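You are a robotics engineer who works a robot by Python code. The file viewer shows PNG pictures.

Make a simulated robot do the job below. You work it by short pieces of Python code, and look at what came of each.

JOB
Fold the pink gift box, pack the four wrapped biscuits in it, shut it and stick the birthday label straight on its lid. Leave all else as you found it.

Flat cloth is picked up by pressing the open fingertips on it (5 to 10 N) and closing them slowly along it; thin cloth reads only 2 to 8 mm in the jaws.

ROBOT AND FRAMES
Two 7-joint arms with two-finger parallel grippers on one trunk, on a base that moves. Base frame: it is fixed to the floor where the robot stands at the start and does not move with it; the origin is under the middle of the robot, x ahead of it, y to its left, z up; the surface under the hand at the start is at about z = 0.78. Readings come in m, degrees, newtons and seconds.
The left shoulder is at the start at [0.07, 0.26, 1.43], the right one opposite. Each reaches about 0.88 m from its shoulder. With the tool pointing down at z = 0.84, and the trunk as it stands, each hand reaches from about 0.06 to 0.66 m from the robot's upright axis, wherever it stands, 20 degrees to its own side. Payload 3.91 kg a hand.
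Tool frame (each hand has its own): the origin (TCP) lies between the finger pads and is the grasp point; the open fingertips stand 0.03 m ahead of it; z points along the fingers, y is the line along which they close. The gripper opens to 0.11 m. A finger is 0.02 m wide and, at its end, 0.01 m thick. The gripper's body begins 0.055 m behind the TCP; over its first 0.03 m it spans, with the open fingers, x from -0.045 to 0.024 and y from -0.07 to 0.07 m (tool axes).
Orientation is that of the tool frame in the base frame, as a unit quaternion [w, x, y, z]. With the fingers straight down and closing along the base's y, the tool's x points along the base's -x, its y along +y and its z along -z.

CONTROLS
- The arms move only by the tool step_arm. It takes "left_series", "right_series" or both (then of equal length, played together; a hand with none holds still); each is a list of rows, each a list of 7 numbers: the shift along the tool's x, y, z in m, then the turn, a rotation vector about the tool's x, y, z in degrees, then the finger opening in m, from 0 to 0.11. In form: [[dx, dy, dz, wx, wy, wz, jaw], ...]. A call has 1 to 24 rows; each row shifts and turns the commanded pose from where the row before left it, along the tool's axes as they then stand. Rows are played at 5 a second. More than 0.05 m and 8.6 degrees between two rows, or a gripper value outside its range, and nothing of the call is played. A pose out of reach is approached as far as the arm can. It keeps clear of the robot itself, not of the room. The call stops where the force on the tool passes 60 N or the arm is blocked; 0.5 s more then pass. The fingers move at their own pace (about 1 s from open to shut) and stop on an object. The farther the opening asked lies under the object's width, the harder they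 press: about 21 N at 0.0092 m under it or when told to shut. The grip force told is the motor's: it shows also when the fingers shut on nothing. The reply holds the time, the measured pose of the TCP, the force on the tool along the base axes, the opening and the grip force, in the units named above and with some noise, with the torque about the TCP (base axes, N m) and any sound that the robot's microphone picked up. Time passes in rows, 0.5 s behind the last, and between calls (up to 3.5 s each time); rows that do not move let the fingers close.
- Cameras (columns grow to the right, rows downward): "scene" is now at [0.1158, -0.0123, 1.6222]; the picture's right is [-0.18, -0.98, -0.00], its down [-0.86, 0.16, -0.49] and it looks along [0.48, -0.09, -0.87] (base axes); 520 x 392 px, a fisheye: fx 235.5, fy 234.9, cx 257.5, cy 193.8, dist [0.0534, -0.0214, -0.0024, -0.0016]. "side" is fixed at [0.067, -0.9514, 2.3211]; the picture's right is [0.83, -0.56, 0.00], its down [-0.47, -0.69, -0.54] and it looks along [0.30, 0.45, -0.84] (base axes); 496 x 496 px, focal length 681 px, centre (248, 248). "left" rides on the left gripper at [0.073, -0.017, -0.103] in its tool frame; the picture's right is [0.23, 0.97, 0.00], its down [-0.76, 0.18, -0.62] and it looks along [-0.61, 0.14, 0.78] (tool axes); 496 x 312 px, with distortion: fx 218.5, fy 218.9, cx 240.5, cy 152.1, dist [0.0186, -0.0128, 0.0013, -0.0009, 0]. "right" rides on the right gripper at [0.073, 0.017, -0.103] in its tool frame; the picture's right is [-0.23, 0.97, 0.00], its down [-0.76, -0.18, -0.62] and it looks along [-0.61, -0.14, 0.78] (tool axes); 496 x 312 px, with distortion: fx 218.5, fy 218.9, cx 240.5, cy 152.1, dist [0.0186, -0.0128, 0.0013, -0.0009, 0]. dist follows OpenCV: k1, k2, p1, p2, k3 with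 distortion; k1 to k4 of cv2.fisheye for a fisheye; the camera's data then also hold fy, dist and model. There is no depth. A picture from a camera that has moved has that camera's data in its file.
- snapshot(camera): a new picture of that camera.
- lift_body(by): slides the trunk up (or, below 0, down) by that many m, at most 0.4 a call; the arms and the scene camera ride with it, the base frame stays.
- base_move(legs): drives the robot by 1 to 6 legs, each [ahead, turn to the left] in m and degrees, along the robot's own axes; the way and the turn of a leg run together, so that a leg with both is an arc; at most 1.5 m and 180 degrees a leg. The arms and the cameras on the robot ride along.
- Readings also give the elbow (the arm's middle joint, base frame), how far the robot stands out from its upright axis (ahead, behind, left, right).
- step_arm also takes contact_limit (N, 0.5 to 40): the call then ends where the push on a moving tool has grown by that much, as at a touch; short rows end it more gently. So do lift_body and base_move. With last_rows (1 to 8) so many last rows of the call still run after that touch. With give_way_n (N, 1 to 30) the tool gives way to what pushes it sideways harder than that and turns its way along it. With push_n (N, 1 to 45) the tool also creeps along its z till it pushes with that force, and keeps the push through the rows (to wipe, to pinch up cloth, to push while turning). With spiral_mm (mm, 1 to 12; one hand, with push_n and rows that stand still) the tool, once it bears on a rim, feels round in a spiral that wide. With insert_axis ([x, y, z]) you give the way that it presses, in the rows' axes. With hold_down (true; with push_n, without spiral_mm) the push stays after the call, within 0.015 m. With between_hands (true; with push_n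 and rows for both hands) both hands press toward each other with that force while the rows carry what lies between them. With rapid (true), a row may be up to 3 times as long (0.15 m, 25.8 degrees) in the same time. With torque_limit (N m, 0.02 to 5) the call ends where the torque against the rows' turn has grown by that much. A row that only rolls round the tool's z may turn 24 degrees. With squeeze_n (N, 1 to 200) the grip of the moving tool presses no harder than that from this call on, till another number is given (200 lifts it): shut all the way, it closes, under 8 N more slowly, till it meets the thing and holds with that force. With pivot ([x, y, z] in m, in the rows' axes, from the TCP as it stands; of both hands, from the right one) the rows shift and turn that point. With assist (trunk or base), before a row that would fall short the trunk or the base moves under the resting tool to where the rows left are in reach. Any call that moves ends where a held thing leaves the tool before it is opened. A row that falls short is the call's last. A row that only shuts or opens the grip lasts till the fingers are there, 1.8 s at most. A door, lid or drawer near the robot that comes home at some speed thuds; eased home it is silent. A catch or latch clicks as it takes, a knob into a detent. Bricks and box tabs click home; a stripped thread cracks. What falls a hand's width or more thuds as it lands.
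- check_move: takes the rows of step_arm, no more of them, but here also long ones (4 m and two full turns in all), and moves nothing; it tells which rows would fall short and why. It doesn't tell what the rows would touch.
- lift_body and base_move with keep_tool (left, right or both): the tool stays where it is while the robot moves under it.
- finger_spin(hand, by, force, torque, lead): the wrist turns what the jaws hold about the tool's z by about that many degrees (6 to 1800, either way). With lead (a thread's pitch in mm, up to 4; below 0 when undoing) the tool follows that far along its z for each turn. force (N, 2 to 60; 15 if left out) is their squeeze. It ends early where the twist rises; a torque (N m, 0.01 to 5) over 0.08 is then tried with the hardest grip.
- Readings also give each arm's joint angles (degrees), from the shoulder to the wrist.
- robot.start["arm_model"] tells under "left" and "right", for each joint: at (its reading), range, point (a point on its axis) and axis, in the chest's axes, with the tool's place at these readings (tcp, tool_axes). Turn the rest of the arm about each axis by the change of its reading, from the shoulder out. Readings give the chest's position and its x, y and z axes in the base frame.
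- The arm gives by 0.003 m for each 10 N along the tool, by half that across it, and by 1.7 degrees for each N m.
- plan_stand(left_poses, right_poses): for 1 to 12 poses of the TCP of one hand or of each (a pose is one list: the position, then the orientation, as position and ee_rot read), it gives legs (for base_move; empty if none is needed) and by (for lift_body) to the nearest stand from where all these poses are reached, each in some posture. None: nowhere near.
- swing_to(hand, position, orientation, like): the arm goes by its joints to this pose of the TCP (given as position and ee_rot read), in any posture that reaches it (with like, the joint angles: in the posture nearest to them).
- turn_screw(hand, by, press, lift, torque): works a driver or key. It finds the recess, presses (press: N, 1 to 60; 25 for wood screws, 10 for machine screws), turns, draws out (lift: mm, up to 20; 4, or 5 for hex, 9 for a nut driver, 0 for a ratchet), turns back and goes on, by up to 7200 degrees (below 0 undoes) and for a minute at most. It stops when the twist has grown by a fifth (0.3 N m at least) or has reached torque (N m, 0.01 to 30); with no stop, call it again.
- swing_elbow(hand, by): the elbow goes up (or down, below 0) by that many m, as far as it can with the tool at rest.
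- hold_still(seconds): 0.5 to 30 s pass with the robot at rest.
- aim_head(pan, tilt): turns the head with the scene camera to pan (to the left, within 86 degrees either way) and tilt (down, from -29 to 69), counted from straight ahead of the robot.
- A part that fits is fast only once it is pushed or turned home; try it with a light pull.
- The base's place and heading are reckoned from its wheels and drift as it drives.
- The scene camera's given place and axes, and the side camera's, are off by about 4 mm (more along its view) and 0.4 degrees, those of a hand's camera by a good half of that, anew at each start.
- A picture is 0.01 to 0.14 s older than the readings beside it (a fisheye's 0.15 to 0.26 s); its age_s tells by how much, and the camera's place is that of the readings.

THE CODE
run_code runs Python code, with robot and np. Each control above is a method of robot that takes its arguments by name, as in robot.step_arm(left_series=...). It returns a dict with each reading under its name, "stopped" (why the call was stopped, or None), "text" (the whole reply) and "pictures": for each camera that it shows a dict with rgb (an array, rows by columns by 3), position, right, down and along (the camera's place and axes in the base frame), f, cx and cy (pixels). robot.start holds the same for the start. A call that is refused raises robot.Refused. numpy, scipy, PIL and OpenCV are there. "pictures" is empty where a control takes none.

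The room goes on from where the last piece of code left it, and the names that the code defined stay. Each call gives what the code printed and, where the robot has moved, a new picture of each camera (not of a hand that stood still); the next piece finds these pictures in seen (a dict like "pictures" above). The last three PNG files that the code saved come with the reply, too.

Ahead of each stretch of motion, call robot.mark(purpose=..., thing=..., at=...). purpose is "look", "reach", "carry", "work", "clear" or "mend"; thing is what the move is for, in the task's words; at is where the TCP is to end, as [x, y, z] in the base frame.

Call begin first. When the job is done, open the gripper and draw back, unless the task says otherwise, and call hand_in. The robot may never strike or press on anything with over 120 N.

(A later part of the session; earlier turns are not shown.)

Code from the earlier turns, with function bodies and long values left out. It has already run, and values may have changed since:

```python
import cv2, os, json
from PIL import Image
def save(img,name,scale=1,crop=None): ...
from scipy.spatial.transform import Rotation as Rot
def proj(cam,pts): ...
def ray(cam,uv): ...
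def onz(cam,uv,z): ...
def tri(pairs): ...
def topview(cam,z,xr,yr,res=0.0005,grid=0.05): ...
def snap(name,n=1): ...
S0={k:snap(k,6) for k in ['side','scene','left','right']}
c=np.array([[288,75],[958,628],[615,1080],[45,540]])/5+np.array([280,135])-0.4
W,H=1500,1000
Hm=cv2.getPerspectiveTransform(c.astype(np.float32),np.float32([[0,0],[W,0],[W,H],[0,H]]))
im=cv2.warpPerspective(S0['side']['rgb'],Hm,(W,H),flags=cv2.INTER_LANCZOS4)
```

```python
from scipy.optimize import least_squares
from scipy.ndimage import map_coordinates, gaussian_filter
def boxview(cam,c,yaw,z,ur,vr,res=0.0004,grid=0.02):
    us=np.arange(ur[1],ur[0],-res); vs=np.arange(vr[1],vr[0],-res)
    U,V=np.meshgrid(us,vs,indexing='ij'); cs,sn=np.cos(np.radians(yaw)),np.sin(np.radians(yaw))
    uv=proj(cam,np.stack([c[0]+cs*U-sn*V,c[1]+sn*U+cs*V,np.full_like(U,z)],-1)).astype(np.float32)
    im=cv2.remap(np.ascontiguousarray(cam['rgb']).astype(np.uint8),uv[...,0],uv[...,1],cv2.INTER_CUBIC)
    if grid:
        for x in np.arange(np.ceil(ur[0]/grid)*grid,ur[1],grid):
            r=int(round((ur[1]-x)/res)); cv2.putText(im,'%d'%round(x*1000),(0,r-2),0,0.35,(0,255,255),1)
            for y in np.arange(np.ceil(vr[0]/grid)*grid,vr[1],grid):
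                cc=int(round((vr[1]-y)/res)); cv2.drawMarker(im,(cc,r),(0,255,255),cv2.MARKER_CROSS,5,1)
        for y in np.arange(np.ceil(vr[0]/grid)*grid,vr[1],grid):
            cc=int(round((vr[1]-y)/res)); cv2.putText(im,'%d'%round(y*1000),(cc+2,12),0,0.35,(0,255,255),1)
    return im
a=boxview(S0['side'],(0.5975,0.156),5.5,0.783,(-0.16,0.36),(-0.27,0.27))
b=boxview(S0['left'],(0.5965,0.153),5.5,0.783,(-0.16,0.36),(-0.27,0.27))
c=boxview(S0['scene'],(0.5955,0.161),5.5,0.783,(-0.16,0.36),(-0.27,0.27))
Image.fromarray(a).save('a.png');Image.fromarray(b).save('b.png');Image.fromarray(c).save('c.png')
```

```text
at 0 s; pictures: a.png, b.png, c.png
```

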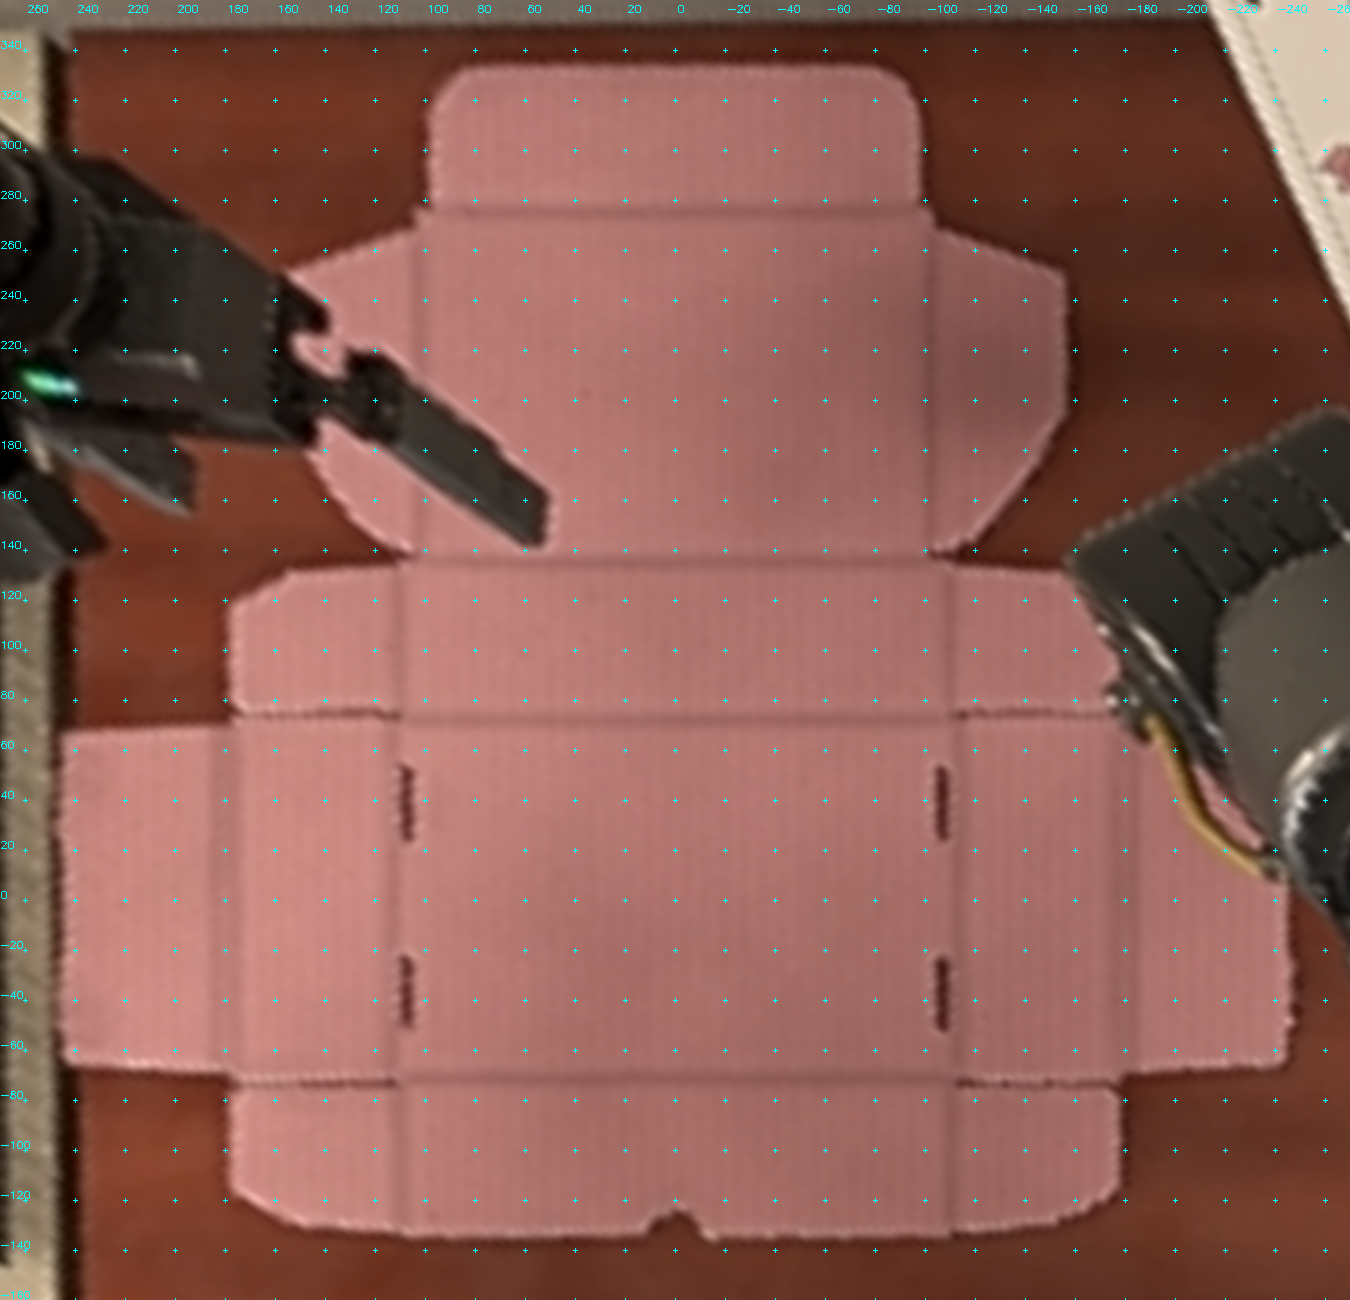

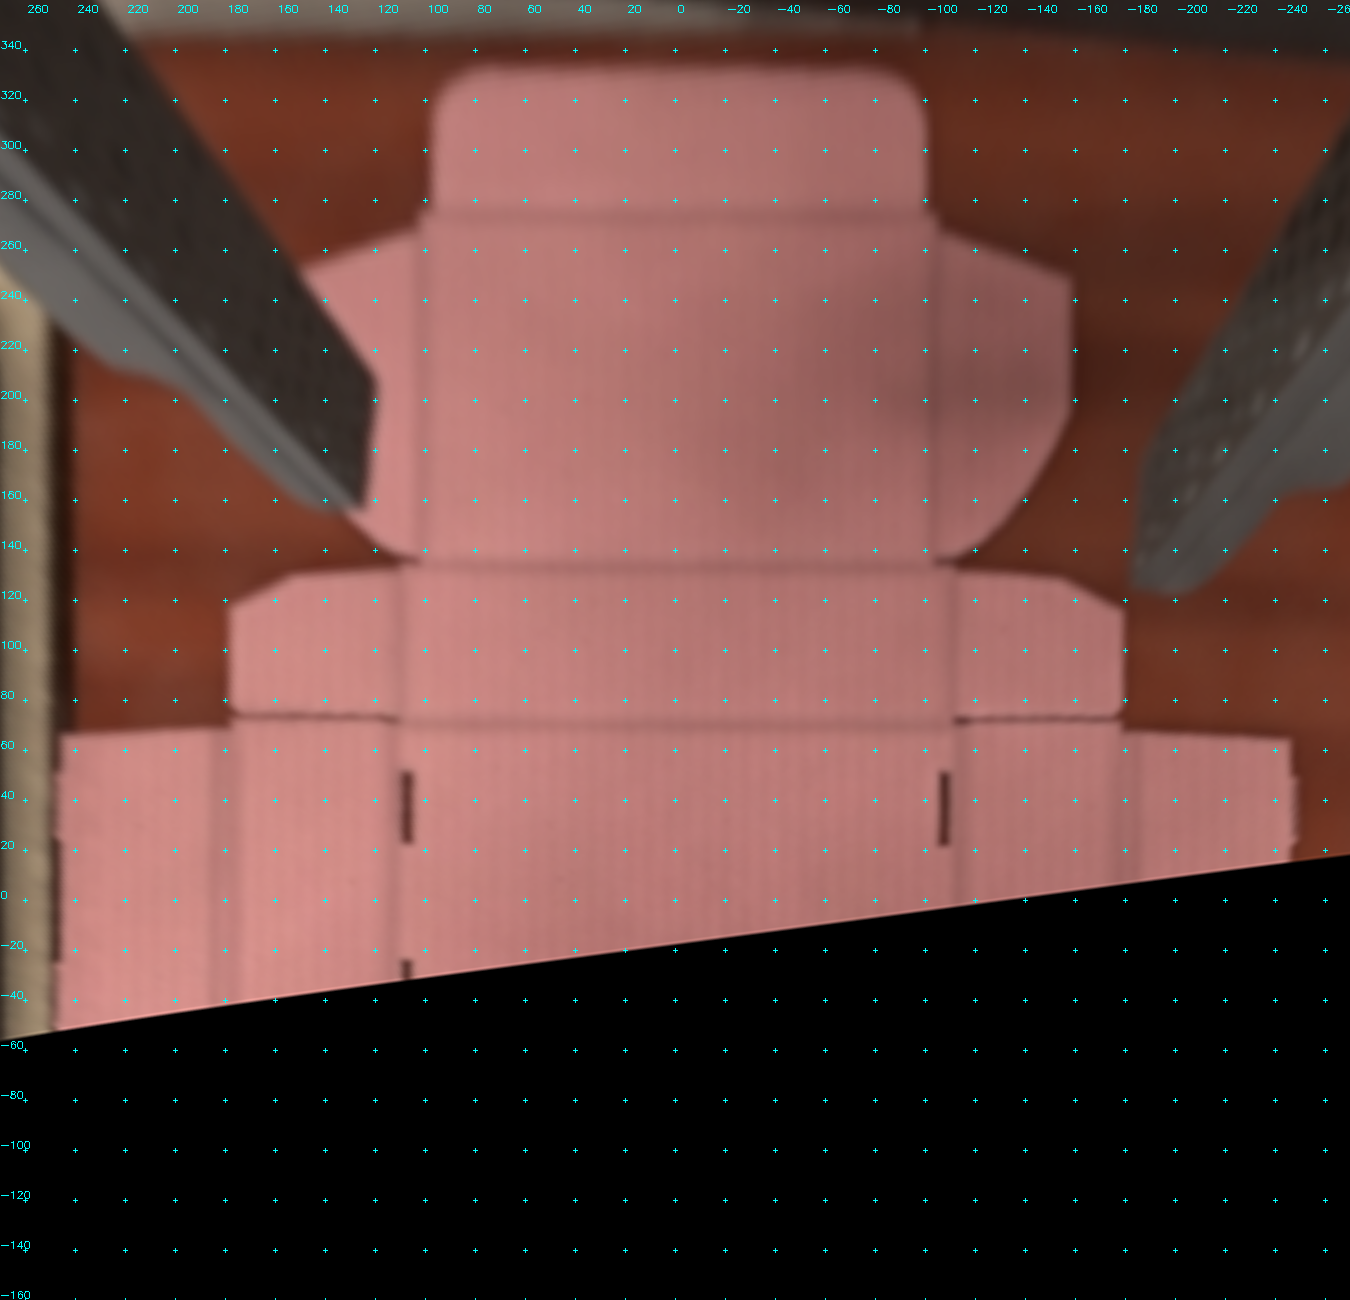

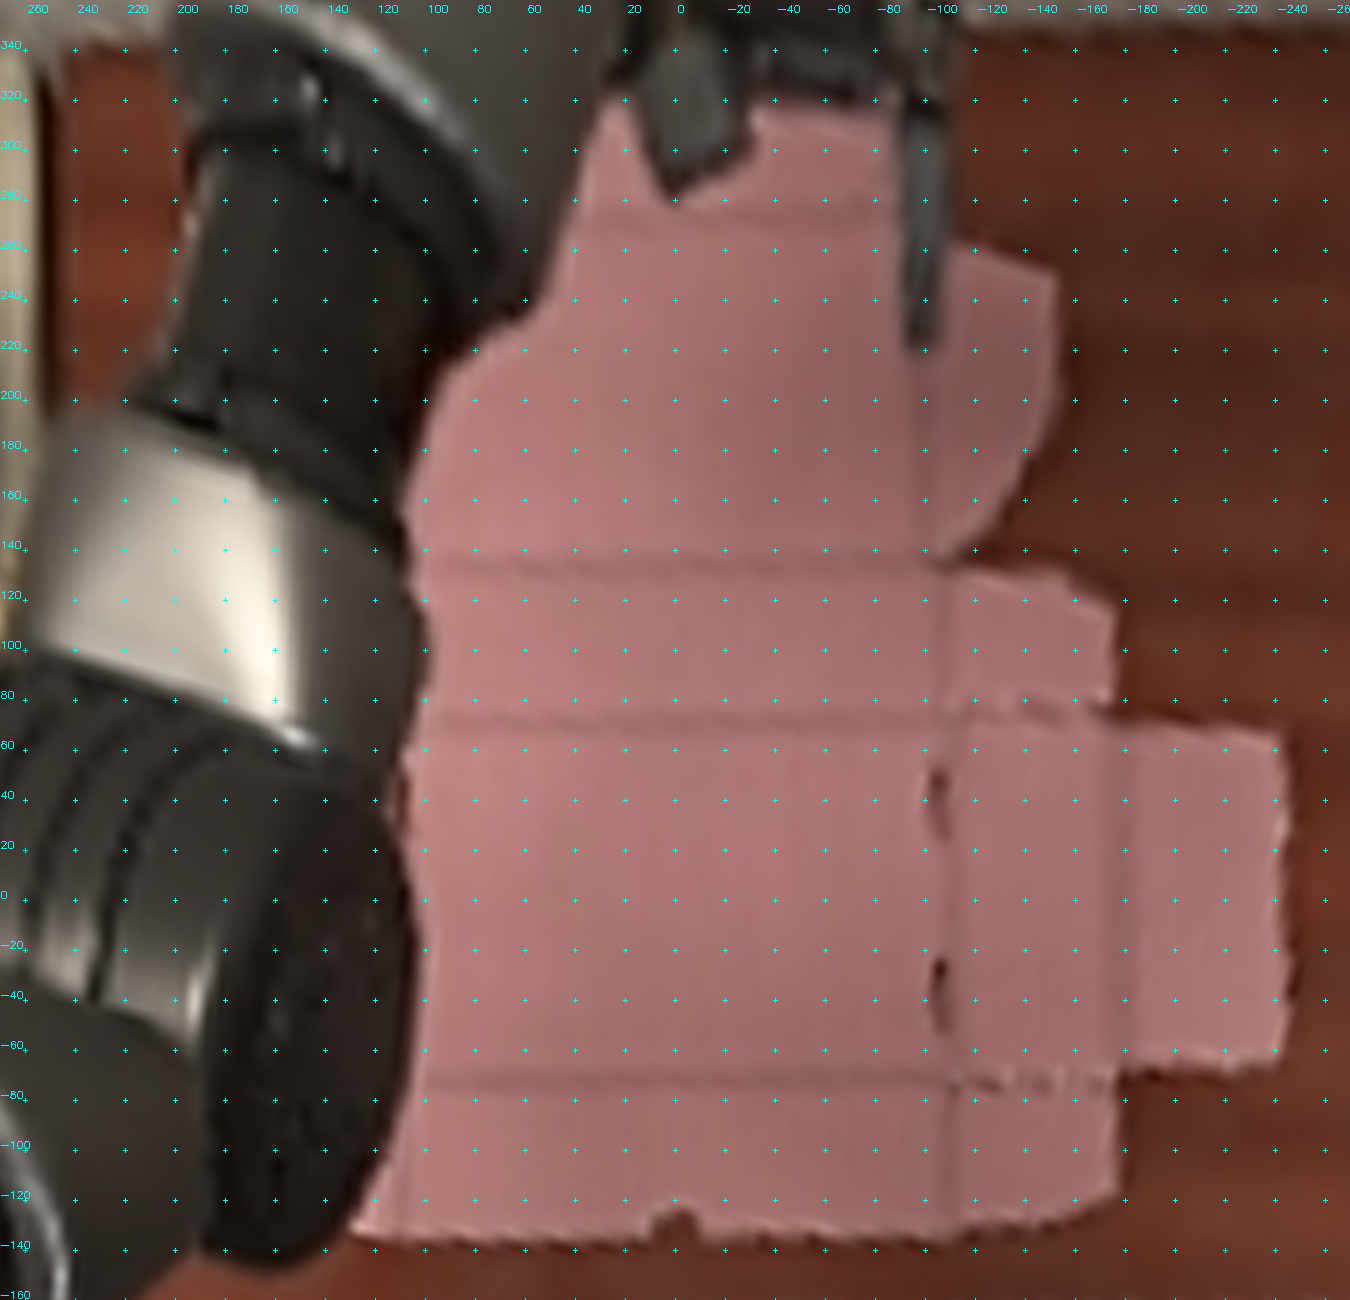

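```python
AM=robot.start['arm_model']
def fk(side,q,full=False):
    m=AM[side]; R=np.eye(3); p=np.zeros(3); pts=[];axs=[]
    for i in range(7):
        a=np.array(m['axis'][i]);a/=np.linalg.norm(a); o=np.array(m['point'][i])
        pts.append(R@o+p); axs.append(R@a)
        Ri=Rot.from_rotvec(a*np.radians(q[i]-m['at'][i])).as_matrix()
        p=R@(o-Ri@o)+p; R=R@Ri
    tp=R@np.array(m['tcp'])+p; tR=R@np.array(m['tool_axes']).T
    return (tp,tR,np.array(pts),np.array(axs)) if full else (tp,tR)
for s in ['left','right']:
    tp,tR,pts,axs=fk(s,[0]*7,True); print(s,np.round(tp,3));print(np.round(tR,2));print(np.round(pts,3));print(np.round(axs,2))
# label corners / block / biscuits by triangulation
def up(pt,sc,off): return (np.array(pt)+0.5)/sc-0.5+np.array(off)
lab_r=[up(p,4.5,(110,0)) for p in [(107,365),(354,270),(517,613),(310,677)]] # near right, near left, far left, far right
save(S0['side']['rgb'],'s.png',10,(255,255,355,385))
save(S0['scene']['rgb'],'sc.png',10,(250,150,370,220))
save(S0['side']['rgb'],'s2.png',2.6)
```

```text
left [ 0.07   0.26  -0.878]
[[-1.  0.  0.]
 [ 0.  1. -0.]
 [-0. -0. -1.]]
[[ 0.07   0.188  0.   ]
 [ 0.07   0.26   0.   ]
 [ 0.07   0.26  -0.113]
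 [ 0.101  0.26  -0.378]
 [ 0.07   0.26  -0.61 ]
 [ 0.07   0.26  -0.688]
 [ 0.07   0.26  -0.743]]
[[ 0. -1.  0.]
 [ 1. -0.  0.]
 [-0.  0.  1.]
 [-0. -1.  0.]
 [ 1. -0.  0.]
 [-0. -1.  0.]
 [-0.  0.  1.]]
right [ 0.07  -0.26  -0.878]
[[-1.  0.  0.]
 [ 0.  1. -0.]
 [-0. -0. -1.]]
[[ 0.07  -0.188  0.   ]
 [ 0.07  -0.26   0.   ]
 [ 0.07  -0.26  -0.113]
 [ 0.101 -0.26  -0.378]
 [ 0.07  -0.26  -0.61 ]
 [ 0.07  -0.26  -0.688]
 [ 0.07  -0.26  -0.743]]
[[ 0. -1.  0.]
 [-1. -0. -0.]
 [ 0. -0. -1.]
 [-0. -1.  0.]
 [-1.  0. -0.]
 [ 0. -1.  0.]
 [ 0. -0. -1.]]
at 0 s; pictures: s.png, sc.png, s2.png
```

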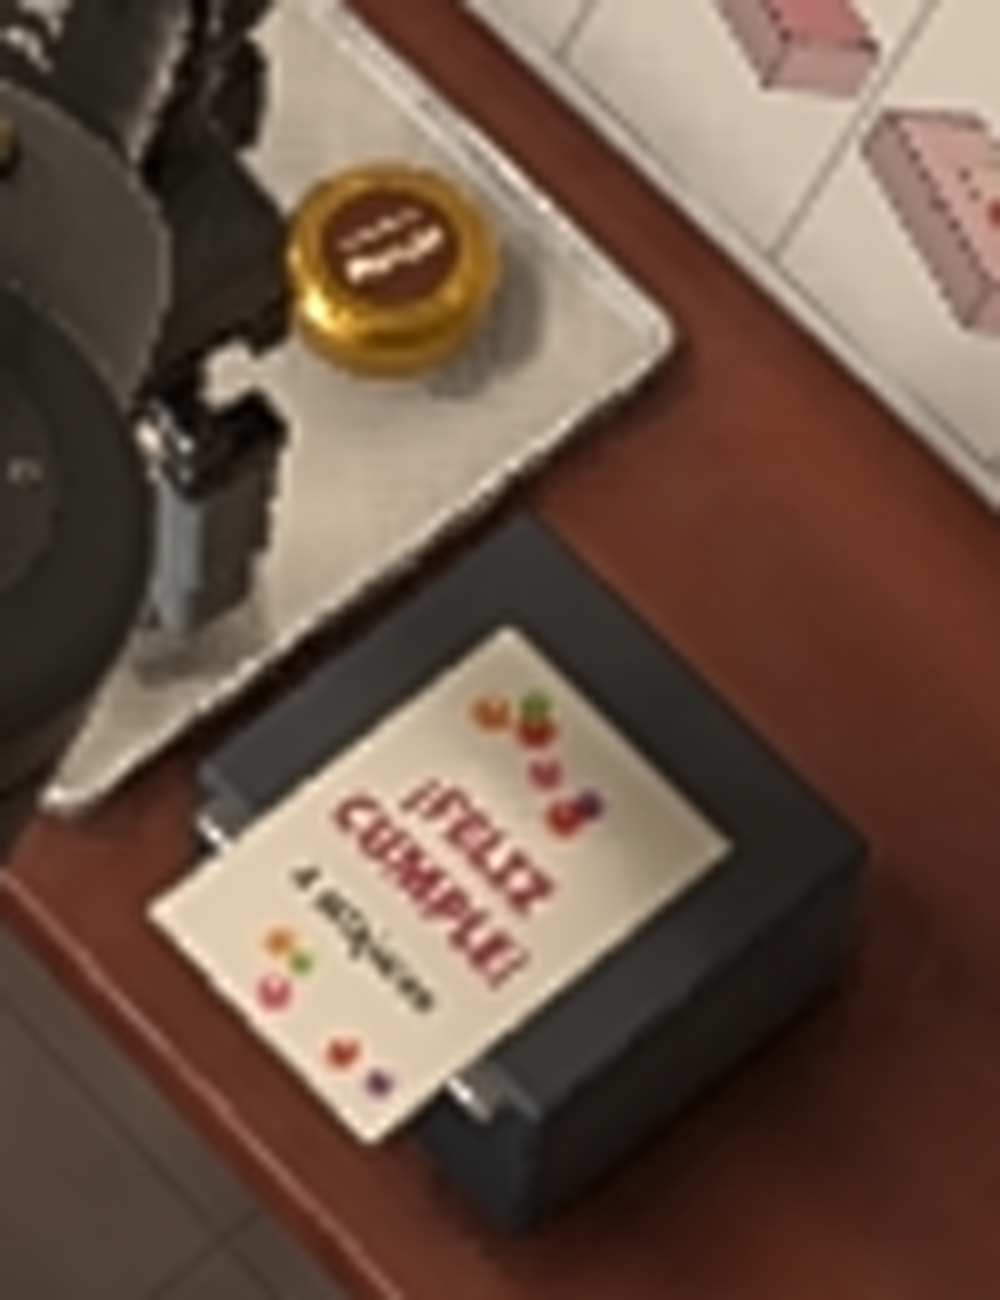

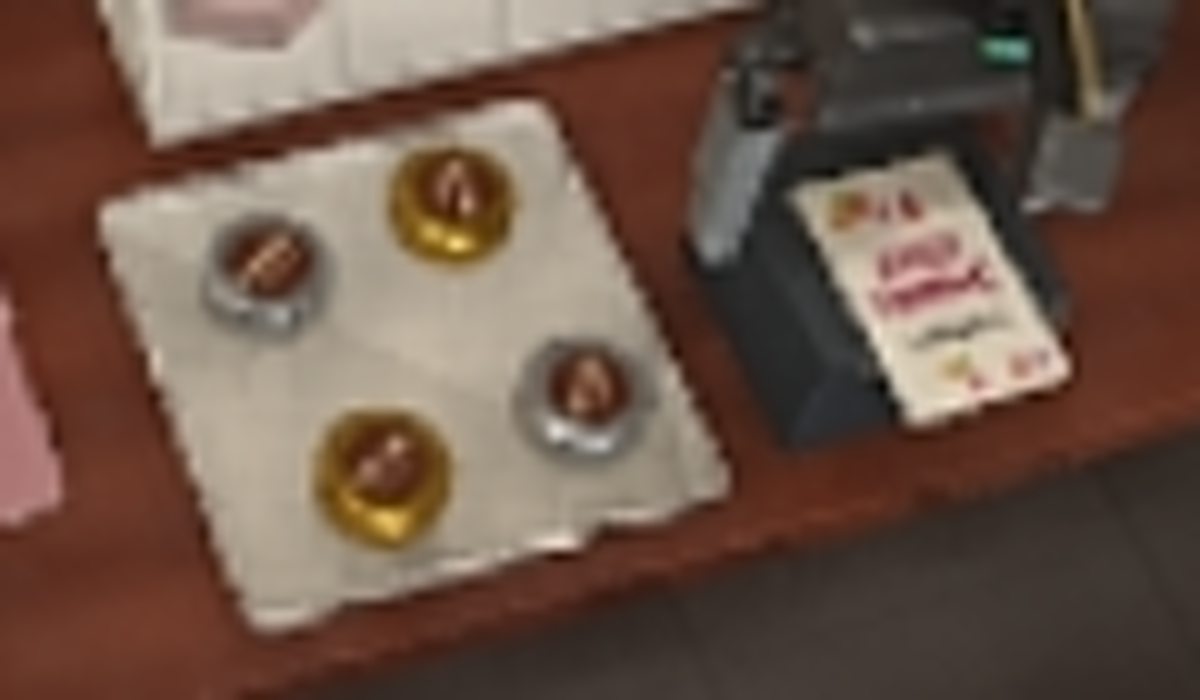

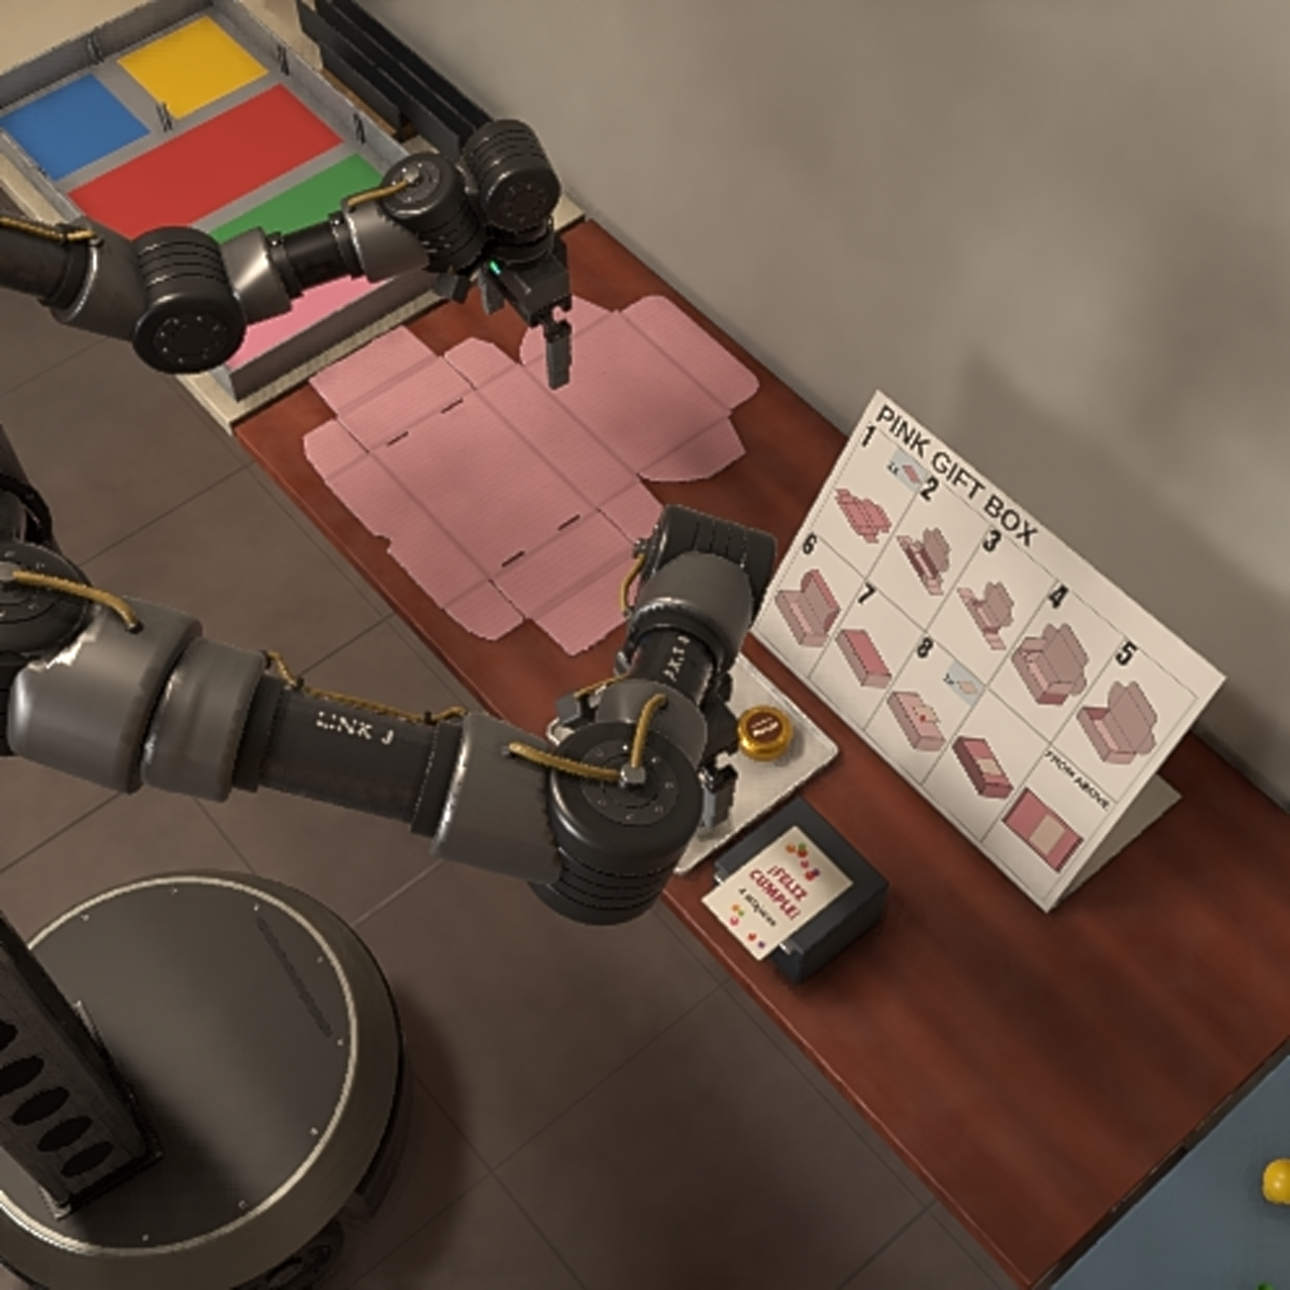

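```python
BC=np.array([0.5965,0.153,0.781]); BY=5.5
def Rz(a): return Rot.from_euler('z',a,degrees=True).as_matrix()
def Ry(a): return Rot.from_euler('y',a,degrees=True).as_matrix()
def Rx(a): return Rot.from_euler('x',a,degrees=True).as_matrix()
def toB(p): return (np.asarray(p)-BC)@Rz(BY)
def fromB(p): return np.asarray(p)@Rz(BY).T+BC
lab_s=[up(p,10,(255,255)) for p in [(370,1147),(146,912),(508,624),(733,848)]]
LAB=[]
for a,b in zip(lab_r,lab_s):
    x,e=tri([(S0['right'],a),(S0['side'],b)]); LAB.append(x); print('label',np.round(x,4),np.round(toB(x)*1000),np.round(e,4))
# card corners
cs=[up(p,5,(280,135)) for p in [(288,75),(958,628),(45,540)]]
cc=[up(p,7,(240,70)) for p in [(108,187),(742,97),(180,662)]]
for a,b in zip(cs,cc):
    x,e=tri([(S0['side'],a),(S0['scene'],b)]); print('card',np.round(x,3),np.round(toB(x)*1000),np.round(e,4))
br=[up(p,4.5,(110,0)) for p in [(1058,228),(766,354),(866,603)]]
bs=[up(p,10,(250,150)) for p in [(386,463),(588,386),(454,188),(268,260)]]
for a,b in zip(br,bs):
    x,e=tri([(S0['right'],a),(S0['scene'],b)]); print('bisc',np.round(x,3),np.round(toB(x)*1000),np.round(e,4))
x,e=tri([(S0['right'],br[2]),(S0['side'],up((394,245),10,(255,255)))]);print(x,e)
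print(np.round(toB(onz(S0['scene'],bs,0.81))*1000))
# grey tray's near top corner
print('grey tray bottom', np.round(toB(onz(S0['side'],[up((222,520),7,(60,80))],0.781))*1000))
for z in (0.83,0.84,0.85,0.86): print(z,np.round(toB(onz(S0['side'],[up((203,440),7,(60,80))],z))*1000))
```

```text
label [ 0.493  -0.4974  0.8614] [-165. -637.   80.] [0.0016 0.0016]
label [ 0.4845 -0.4205  0.8612] [-166. -560.   80.] [0.0014 0.0014]
label [ 0.6    -0.408   0.8611] [ -50. -559.   80.] [0.0011 0.0011]
label [ 0.6078 -0.4854  0.8633] [ -50. -637.   82.] [0.0009 0.0009]
card [ 0.881 -0.143  1.036] [ 255. -322.  255.] [0.0009 0.0009]
card [ 0.927 -0.566  1.039] [ 260. -747.  258.] [0.0023 0.0023]
card [ 0.736 -0.162  0.764] [ 108. -327.  -17.] [0.0009 0.0009]
bisc [ 0.538 -0.215  0.8  ] [ -94. -361.   19.] [0.0019 0.0019]
bisc [ 0.56  -0.309  0.794] [ -81. -457.   13.] [0.0029 0.0029]
bisc [ 0.674 -0.281  0.789] [  36. -440.    8.] [0.0001 0.0001]
[ 0.66107578 -0.28416622  0.80764936] [np.float64(0.0006175556840034903), np.float64(0.0006175556840034508)]
[[ -97. -358.   29.]
 [ -86. -450.   29.]
 [  22. -432.   29.]
 [   8. -343.   29.]]
grey tray bottom [[-142.  273.    0.]]
0.83 [[-141.  272.   49.]]
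0.84 [[-144.  264.   59.]]
0.85 [[-147.  255.   69.]]
0.86 [[-150.  246.   79.]]
at 0 s; pictures: none, as the robot has not moved
```

```python
RDOWN=np.array([[-1,0,0],[0,1,0],[0,0,-1.]])   # tool axes as columns
def toolR(yaw=0,tu=0,tv=0):
    # yaw about vertical first, then lean: tu>0 fingers point toward +u, tv>0 fingers point toward +v
    return Rx(tv)@Ry(-tu)@Rz(yaw)@RDOWN
RNG={s:np.array(AM[s]['range']) for s in AM}
def ik(side,p,R,q0,wmid=0.002,iters=150):
    q=np.array(q0,float); lo,hi=RNG[side].T; mid=(lo+hi)/2; half=(hi-lo)/2
    for it in range(iters):
        tp,tR,pts,axs=fk(side,q,True)
        e=np.r_[p-tp,0.3*Rot.from_matrix(R@tR.T).as_rotvec()]
        J=np.vstack([np.cross(axs,tp-pts).T,0.3*axs.T])
        Ji=J.T@np.linalg.inv(J@J.T+1e-4*np.eye(6))
        g=-((q-mid)/half)**5*0.15
        dq=Ji@e+(np.eye(7)-Ji@J)@g*(1 if it<iters-20 else 0)
        n=np.abs(dq).max()
        if n>0.2: dq*=0.2/n
        q=np.clip(q+np.degrees(dq),lo+0.5,hi-0.5)
    tp,tR=fk(side,q)
    err=np.linalg.norm(p-tp)+0.3*np.linalg.norm(Rot.from_matrix(R@tR.T).as_rotvec())
    return q,err,min((q-lo).min(),(hi-q).min())
def tipP(t,R): return np.array(t)/1000-0.03*R[:,2]
keys=[]
def K(s,n,t,R): keys.append((s,n,tipP(t,R),R))
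K('right','front',(-90,-40,0),toolR(90)); K('right','front2',(0,-40,70),toolR(90,30))
K('right','dust',(222,-105,0),toolR()); K('right','dust2',(222,-95,30),toolR(0,0,60))
K('right','lidup',(72,-110,150),Ry(-90)@toolR(0,0,60)); K('right','lidov',(20,-110,140),Ry(-105)@toolR(0,0,60))
K('right','earb',(85,-160,15),toolR(0,0,20));K('right','side',(0,-195,0),toolR()); K('right','side2',(0,-70,10),toolR())
K('right','b1',(-86,-450,5),toolR(0));K('right','b2',(22,-432,5),toolR(0));K('right','in',(35,40,5),toolR(0))
K('right','label',(-145,-598,80),Ry(-90)@toolR(90));K('right','label2',(-45,-20,90),Ry(-75)@toolR(90))
K('left','hold',(-15,95,0),toolR(0,0,-30));K('left','side',(0,195,0),toolR());K('left','earb',(85,160,15),toolR(0,0,-20));K('left','side2',(0,70,10),toolR())
K('left','lid',(80,0,260),toolR(-90));K('left','press',(30,-20,65),toolR(0,0,-20))
seeds=[[40,15,0,70,0,-80,0],[30,45,-50,80,-30,-40,60],[30,45,50,80,30,-40,-60],[10,20,0,90,0,0,80]]
for (ru,rv,h) in [(-0.50,-0.04,1.30),(-0.50,-0.04,1.22),(-0.46,-0.06,1.25),(-0.54,-0.08,1.2)]:
    ch=np.array([ru,rv,h-0.781]); out=[]
    for s,n,p,R in keys:
        best=max([ik(s,p-ch,R,q0,iters=90) for q0 in seeds],key=lambda r:(r[2] if r[1]<1e-3 else -r[1]*1000))
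        out.append('%s%s:%.0f'%(s[0],n,best[2] if best[1]<1e-3 else -best[1]*1000))
    print(ru,rv,h,' '.join(out))
```

```text
-0.5 -0.04 1.3 rfront:15 rfront2:20 rdust:-58 rdust2:-71 rlidup:56 rlidov:54 rearb:16 rside:11 rside2:11 rb1:18 rb2:16 rin:3 rlabel:37 rlabel2:14 lhold:24 lside:13 learb:18 lside2:10 llid:16 lpress:15
-0.5 -0.04 1.22 rfront:16 rfront2:11 rdust:-27 rdust2:-30 rlidup:43 rlidov:40 rearb:17 rside:10 rside2:4 rb1:14 rb2:14 rin:1 rlabel:35 rlabel2:10 lhold:23 lside:12 learb:18 lside2:6 llid:16 lpress:14
-0.46 -0.06 1.25 rfront:15 rfront2:8 rdust:-5 rdust2:-6 rlidup:40 rlidov:39 rearb:17 rside:4 rside2:-1 rb1:15 rb2:15 rin:1 rlabel:31 rlabel2:10 lhold:24 lside:13 learb:20 lside2:3 llid:17 lpress:12
-0.54 -0.08 1.2 rfront:15 rfront2:11 rdust:-74 rdust2:-64 rlidup:49 rlidov:45 rearb:15 rside:10 rside2:1 rb1:13 rb2:13 rin:-80 rlabel:33 rlabel2:5 lhold:22 lside:12 learb:17 lside2:10 llid:14 lpress:15
at 0 s; pictures: none, as the robot has not moved
```

```python
for (ru,rv,h) in [(-0.43,-0.04,1.33),(-0.43,-0.02,1.29),(-0.44,-0.03,1.31)]:
    ch=np.array([ru,rv,h-0.781]); print(ru,rv,h)
    for s,n,p,R in keys:
        best=max([ik(s,p-ch,R,q0,iters=90) for q0 in seeds],key=lambda r:(r[2] if r[1]<1e-3 else -r[1]*1000))
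        print('  %s %-7s %4.0f'%(s[0],n,best[2] if best[1]<1e-3 else -best[1]*1000),np.round(best[0]).astype(int))
```

```text
-0.43 -0.04 1.33
  r front     14 [  64   -3 -112   92  -70  -27   95]
  r front2    19 [ 24   9 -66 107 -20 -96  -5]
  r dust      -7 [ 53 -15 -11  16   0 -70  18]
  r dust2    -25 [  55    0 -115    3    0   70  149]
  r lidup     49 [ 11  32 -41  95 -16  18  27]
  r lidov     50 [  5  33 -45  94  -8  29  11]
  r earb      19 [ 53  25 -74  75 -65 -16 127]
  r side      11 [ 59  22 -95  92 -73 -29 156]
  r side2     11 [  13   -6  -38   89   15 -104   23]
  r b1        21 [ 41  62 -78 106 -63 -29 125]
  r b2        18 [ 55  50 -85  87 -66 -21 122]
  r in         5 [ 25 -18 -30  62 -35 -93  69]
  r label     34 [-32  14  48  80 -44  39 -82]
  r label2    15 [ -16   -8  -59   94   59   -1 -101]
  l hold      26 [ 36  36 -65  95 -58 -18 123]
  l side      14 [ 58  34 -94  95 -70 -28 148]
  l earb      21 [ 54  34 -76  77 -63 -10 122]
  l side2     10 [   9    0  -29   97   15 -105   14]
  l lid       18 [ 105    3 -114   93  -66   14   90]
  l press     16 [ 58  17 -81  90 -68 -22 151]
-0.43 -0.02 1.29
  r front     14 [  72   -1 -115  102  -70  -23  104]
  r front2    12 [  21    9  -59  115  -16 -103  -15]
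  r dust      14 [ 54  -9 -16  25 -35 -77  50]
  r dust2     16 [ 55  -7  64  18   3 -85 -32]
  r lidup     42 [ 10  36 -37 102 -18  14  32]
  r lidov     42 [  4  37 -41 102 -10  25  14]
  r earb      19 [ 60  29 -81  83 -65 -12 135]
  r side       9 [  67   26 -101  100  -73  -24  163]
  r side2      4 [  14   -3  -38   97   17 -111   22]
  r b1        19 [ 49  67 -83 111 -65 -25 128]
  r b2        17 [ 63  54 -91  93 -67 -17 125]
  r in         7 [  23  -16  -41   75   15 -103   28]
  r label     33 [-33  14  54  86 -47  35 -77]
  r label2    17 [ -18   -6  -59  105   59   -5 -109]
  l hold      25 [ 42  37 -70 102 -59 -19 134]
  l side      13 [  67   31 -100  102  -71  -24  158]
  l earb      20 [ 60  34 -81  84 -64  -9 132]
  l side2      3 [  12   -1  -33  101   16 -112   18]
  l lid       18 [ 111    0 -113   92  -66   20   92]
  l press     12 [ 64  15 -85  94 -69 -19 160]
-0.44 -0.03 1.31
  r front     14 [  68   -2 -113   96  -70  -24   98]
  r front2    16 [ 22   9 -61 110 -18 -99 -11]
  r dust      -3 [ 58 -15  -9  10   0 -69  17]
  r dust2    -20 [  59    5 -116   14    0   65  151]
  r lidup     47 [ 12  33 -40  97 -18  17  30]
  r lidov     47 [  6  35 -43  97 -10  27  13]
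  r earb      19 [ 57  26 -78  77 -65 -13 130]
  r side      11 [ 64  24 -98  94 -73 -25 158]
  r side2      8 [  12  -10  -24   92  -15 -107   39]
  r b1        20 [ 47  64 -82 107 -64 -26 126]
  r b2        18 [ 59  51 -88  88 -66 -18 123]
  r in         5 [ 24 -18 -38  68   9 -98  33]
  r label     34 [-32  14  50  83 -45  36 -79]
  r label2    16 [ -16   -7  -59   99   59   -4 -105]
  l hold      25 [ 40  36 -68  96 -59 -17 128]
  l side      13 [ 63  32 -97  97 -71 -25 152]
  l earb      20 [ 57  33 -79  78 -64  -9 126]
  l side2      7 [ 65  14 -99  90 -75 -24 165]
  l lid       17 [ 108    1 -114   90  -67   18   89]
  l press     15 [ 61  16 -83  90 -69 -20 154]
at 0 s; pictures: none, as the robot has not moved
```

```python
def q2R(q): return Rot.from_quat([q[1],q[2],q[3],q[0]]).as_matrix()
def R2q(R): x=Rot.from_matrix(R).as_quat(); return [x[3],x[0],x[1],x[2]]
def draw(cam,polys,scale=3,crop=None,col=(0,255,0),img=None):
    im=cam['rgb'] if img is None else img
    x0,y0=0,0
    if crop is not None: x0,y0,x1,y1=crop; im=im[y0:y1,x0:x1]
    im=cv2.resize(np.ascontiguousarray(im),None,fx=scale,fy=scale,interpolation=cv2.INTER_CUBIC)
    for pl in polys:
        pl=np.asarray(pl); 
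        if len(pl)>1:
            pp=np.concatenate([np.linspace(pl[i],pl[i+1],8) for i in range(len(pl)-1)])
        else: pp=pl
        ok=((pp-cam['position'])@cam['along'])>0.02
        uv=(proj(cam,pp)-[x0,y0]+0.5)*scale-0.5
        if len(pl)==1:
            if ok[0]: cv2.drawMarker(im,tuple(np.round(uv[0]).astype(int)),col,cv2.MARKER_CROSS,9,1)
            continue
        for i in range(len(uv)-1):
            if ok[i] and ok[i+1] and np.abs(uv[i:i+2]).max()<8000:
                cv2.line(im,tuple(np.round(uv[i]*16).astype(int)),tuple(np.round(uv[i+1]*16).astype(int)),col,1,cv2.LINE_AA,4)
    return im
st=robot.start
for s in ['left','right']:
    p=np.array(st[s+'_position']);R=q2R(st[s+'_ee_rot']); g=st[s+'_finger_gap']/2
    polys=[]
    for sg in (1,-1):
        pl=np.array([[0.01,sg*g,-0.03],[0.01,sg*g,0.03],[-0.01,sg*g,0.03],[-0.01,sg*g,-0.03]]); polys.append(pl@R.T+p)
        pl=np.array([[0.01,sg*g,0.03],[0.01,sg*(g+0.01),0.03],[0.01,sg*(g+0.01),0.02]]); polys.append(pl@R.T+p)
    Image.fromarray(draw(S0[s],polys,4,(40,60,420,230))).save('f_%s.png'%s)
```

```text
at 0 s; pictures: f_left.png, f_right.png
```

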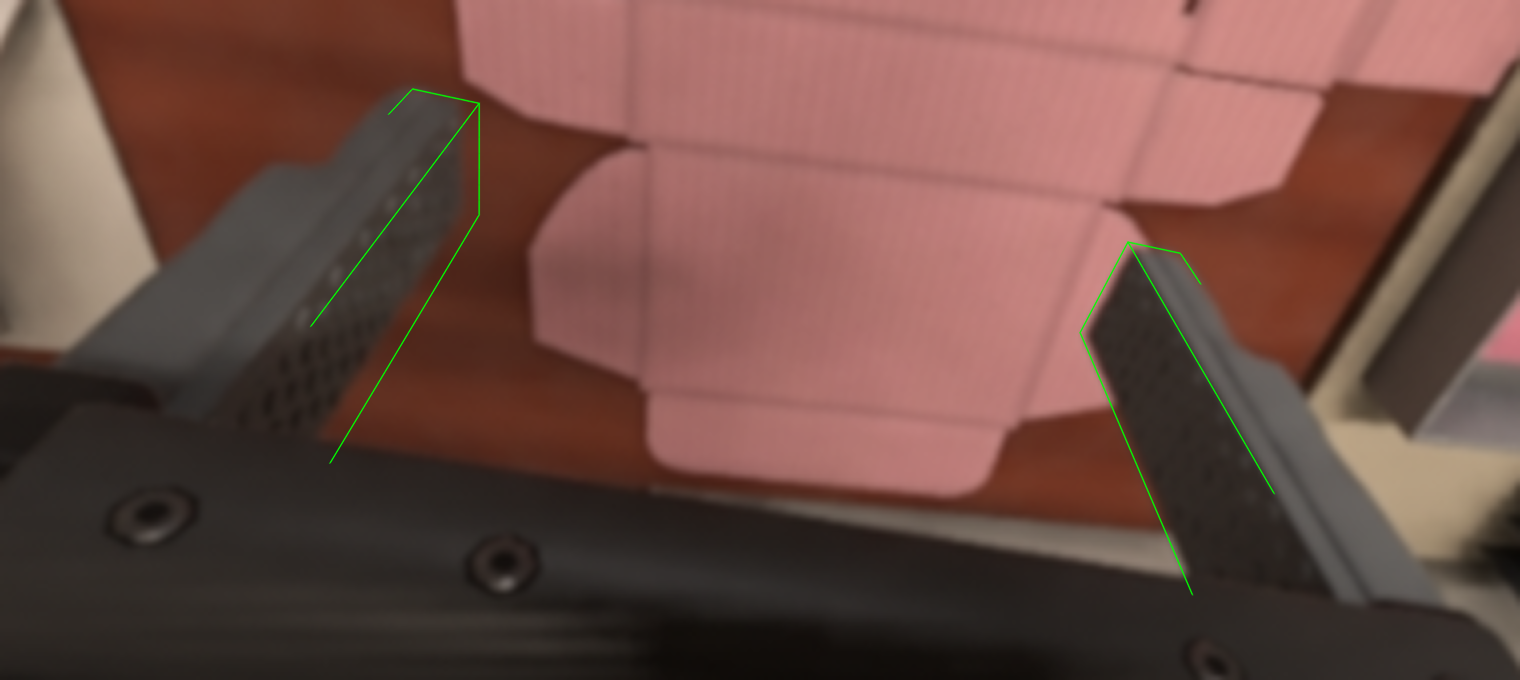

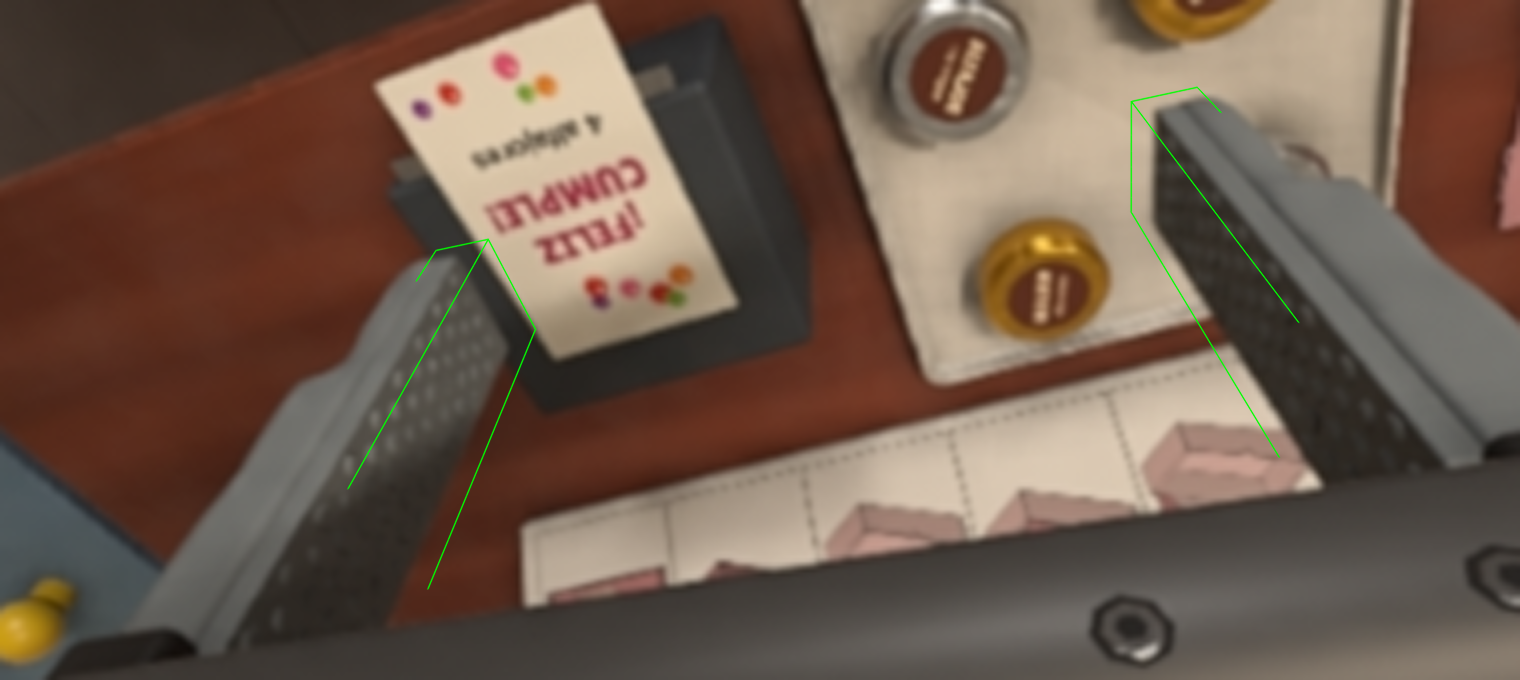

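```python
def sim_legs(legs,x=0.0002,y=0.0012,h=-0.1):
    for a,t in legs:
        if abs(t)<1e-6: x+=a*np.cos(np.radians(h));y+=a*np.sin(np.radians(h))
        else:
            r=a/np.radians(t); x+=r*(np.sin(np.radians(h+t))-np.sin(np.radians(h))); y-=r*(np.cos(np.radians(h+t))-np.cos(np.radians(h))); h+=t
    return np.array([x,y,h])
tgt=fromB([-0.44,-0.03,0]); 
f=lambda z: sim_legs([[0.035,z[0]],[z[1],0],[0.035,5.6-z[0]]])[:2]-tgt[:2]
z=least_squares(f,[30,0.1]).x; legs=[[0.035,float(z[0])],[float(z[1]),0],[0.035,float(5.6-z[0])]]; print(legs,sim_legs(legs))
robot.mark(purpose='reach',thing='pink gift box',at=[0.79,0.25,0.94])
r=robot.base_move(legs=legs); print(r['text'])
if not r['stopped']:
    r=robot.lift_body(by=-0.09); print(r['text'])
last=r
```

```text
[[0.035, 31.99154895469974], [0.1120241780840954, 0], [0.035, -26.391548954699743]] [0.16140105 0.08096598 5.5       ]
t: 4.8
left_position: [0.7828, 0.2584, 1.0389]
left_ee_rot: [-0.001, -0.052, 0.999, 0.0]
left_wrist_force: [-1.0, 0.5, 0.2]
left_ft_torque: [-0.01, -0.01, 0.02]
left_finger_gap: 0.1103
left_finger_force: 0.0
left_joint angles: [42.8, -10.1, -11.3, 61.4, 1.8, -105.2, 13.4]
left_elbow: [0.4829, 0.3028, 1.1794]
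right_position: [0.6856, -0.2226, 1.0311]
right_ee_rot: [0.001, -0.054, 0.999, 0.001]
right_wrist_force: [-0.4, -0.1, -0.4]
right_ft_torque: [-0.02, 0.0, -0.01]
right_finger_gap: 0.1101
right_finger_force: 0.0
right_joint angles: [69.2, 47.8, -83.5, 94.6, -81.8, -14.5, 135.0]
right_elbow: [0.5439, -0.3996, 1.3355]
trunk travel left (down, up): [-0.94, 0.0]
robot x, y, heading: [0.1589, 0.0829, 6.2]
stands out: [0.687, 0.284, 0.326, 0.594]
chest position: [0.1561, 0.08, 1.4294]
chest axes: [[0.9943, 0.1067, 0.0003], [-0.1067, 0.9943, 0.0002], [-0.0002, -0.0002, 1.0]]
head pan, tilt: [-10.4, 60.6]
t: 6.5
left_position: [0.7812, 0.2594, 0.9493]
left_ee_rot: [-0.001, -0.052, 0.999, 0.0]
left_wrist_force: [-0.3, 0.6, -0.3]
left_ft_torque: [-0.01, -0.04, -0.01]
left_finger_gap: 0.1103
left_finger_force: 0.1
left_joint angles: [42.8, -10.2, -10.5, 61.6, -0.7, -105.3, 15.2]
left_elbow: [0.4808, 0.3068, 1.0884]
right_position: [0.6851, -0.2226, 0.9403]
right_ee_rot: [0.002, -0.054, 0.999, 0.001]
right_wrist_force: [0.2, -0.5, 0.2]
right_ft_torque: [0.02, -0.02, -0.01]
right_finger_gap: 0.1101
right_finger_force: 0.1
right_joint angles: [69.3, 47.9, -83.7, 94.8, -81.8, -14.4, 135.1]
right_elbow: [0.5409, -0.3995, 1.2467]
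trunk travel left (down, up): [-0.85, 0.09]
robot x, y, heading: [0.1589, 0.0829, 6.2]
stands out: [0.688, 0.284, 0.326, 0.593]
chest position: [0.156, 0.0823, 1.3398]
chest axes: [[0.9943, 0.1068, 0.0005], [-0.1068, 0.9943, 0.0], [-0.0005, -0.0001, 1.0]]
head pan, tilt: [-10.4, 60.6]
at 6 s; pictures: scene, right, left, side
```

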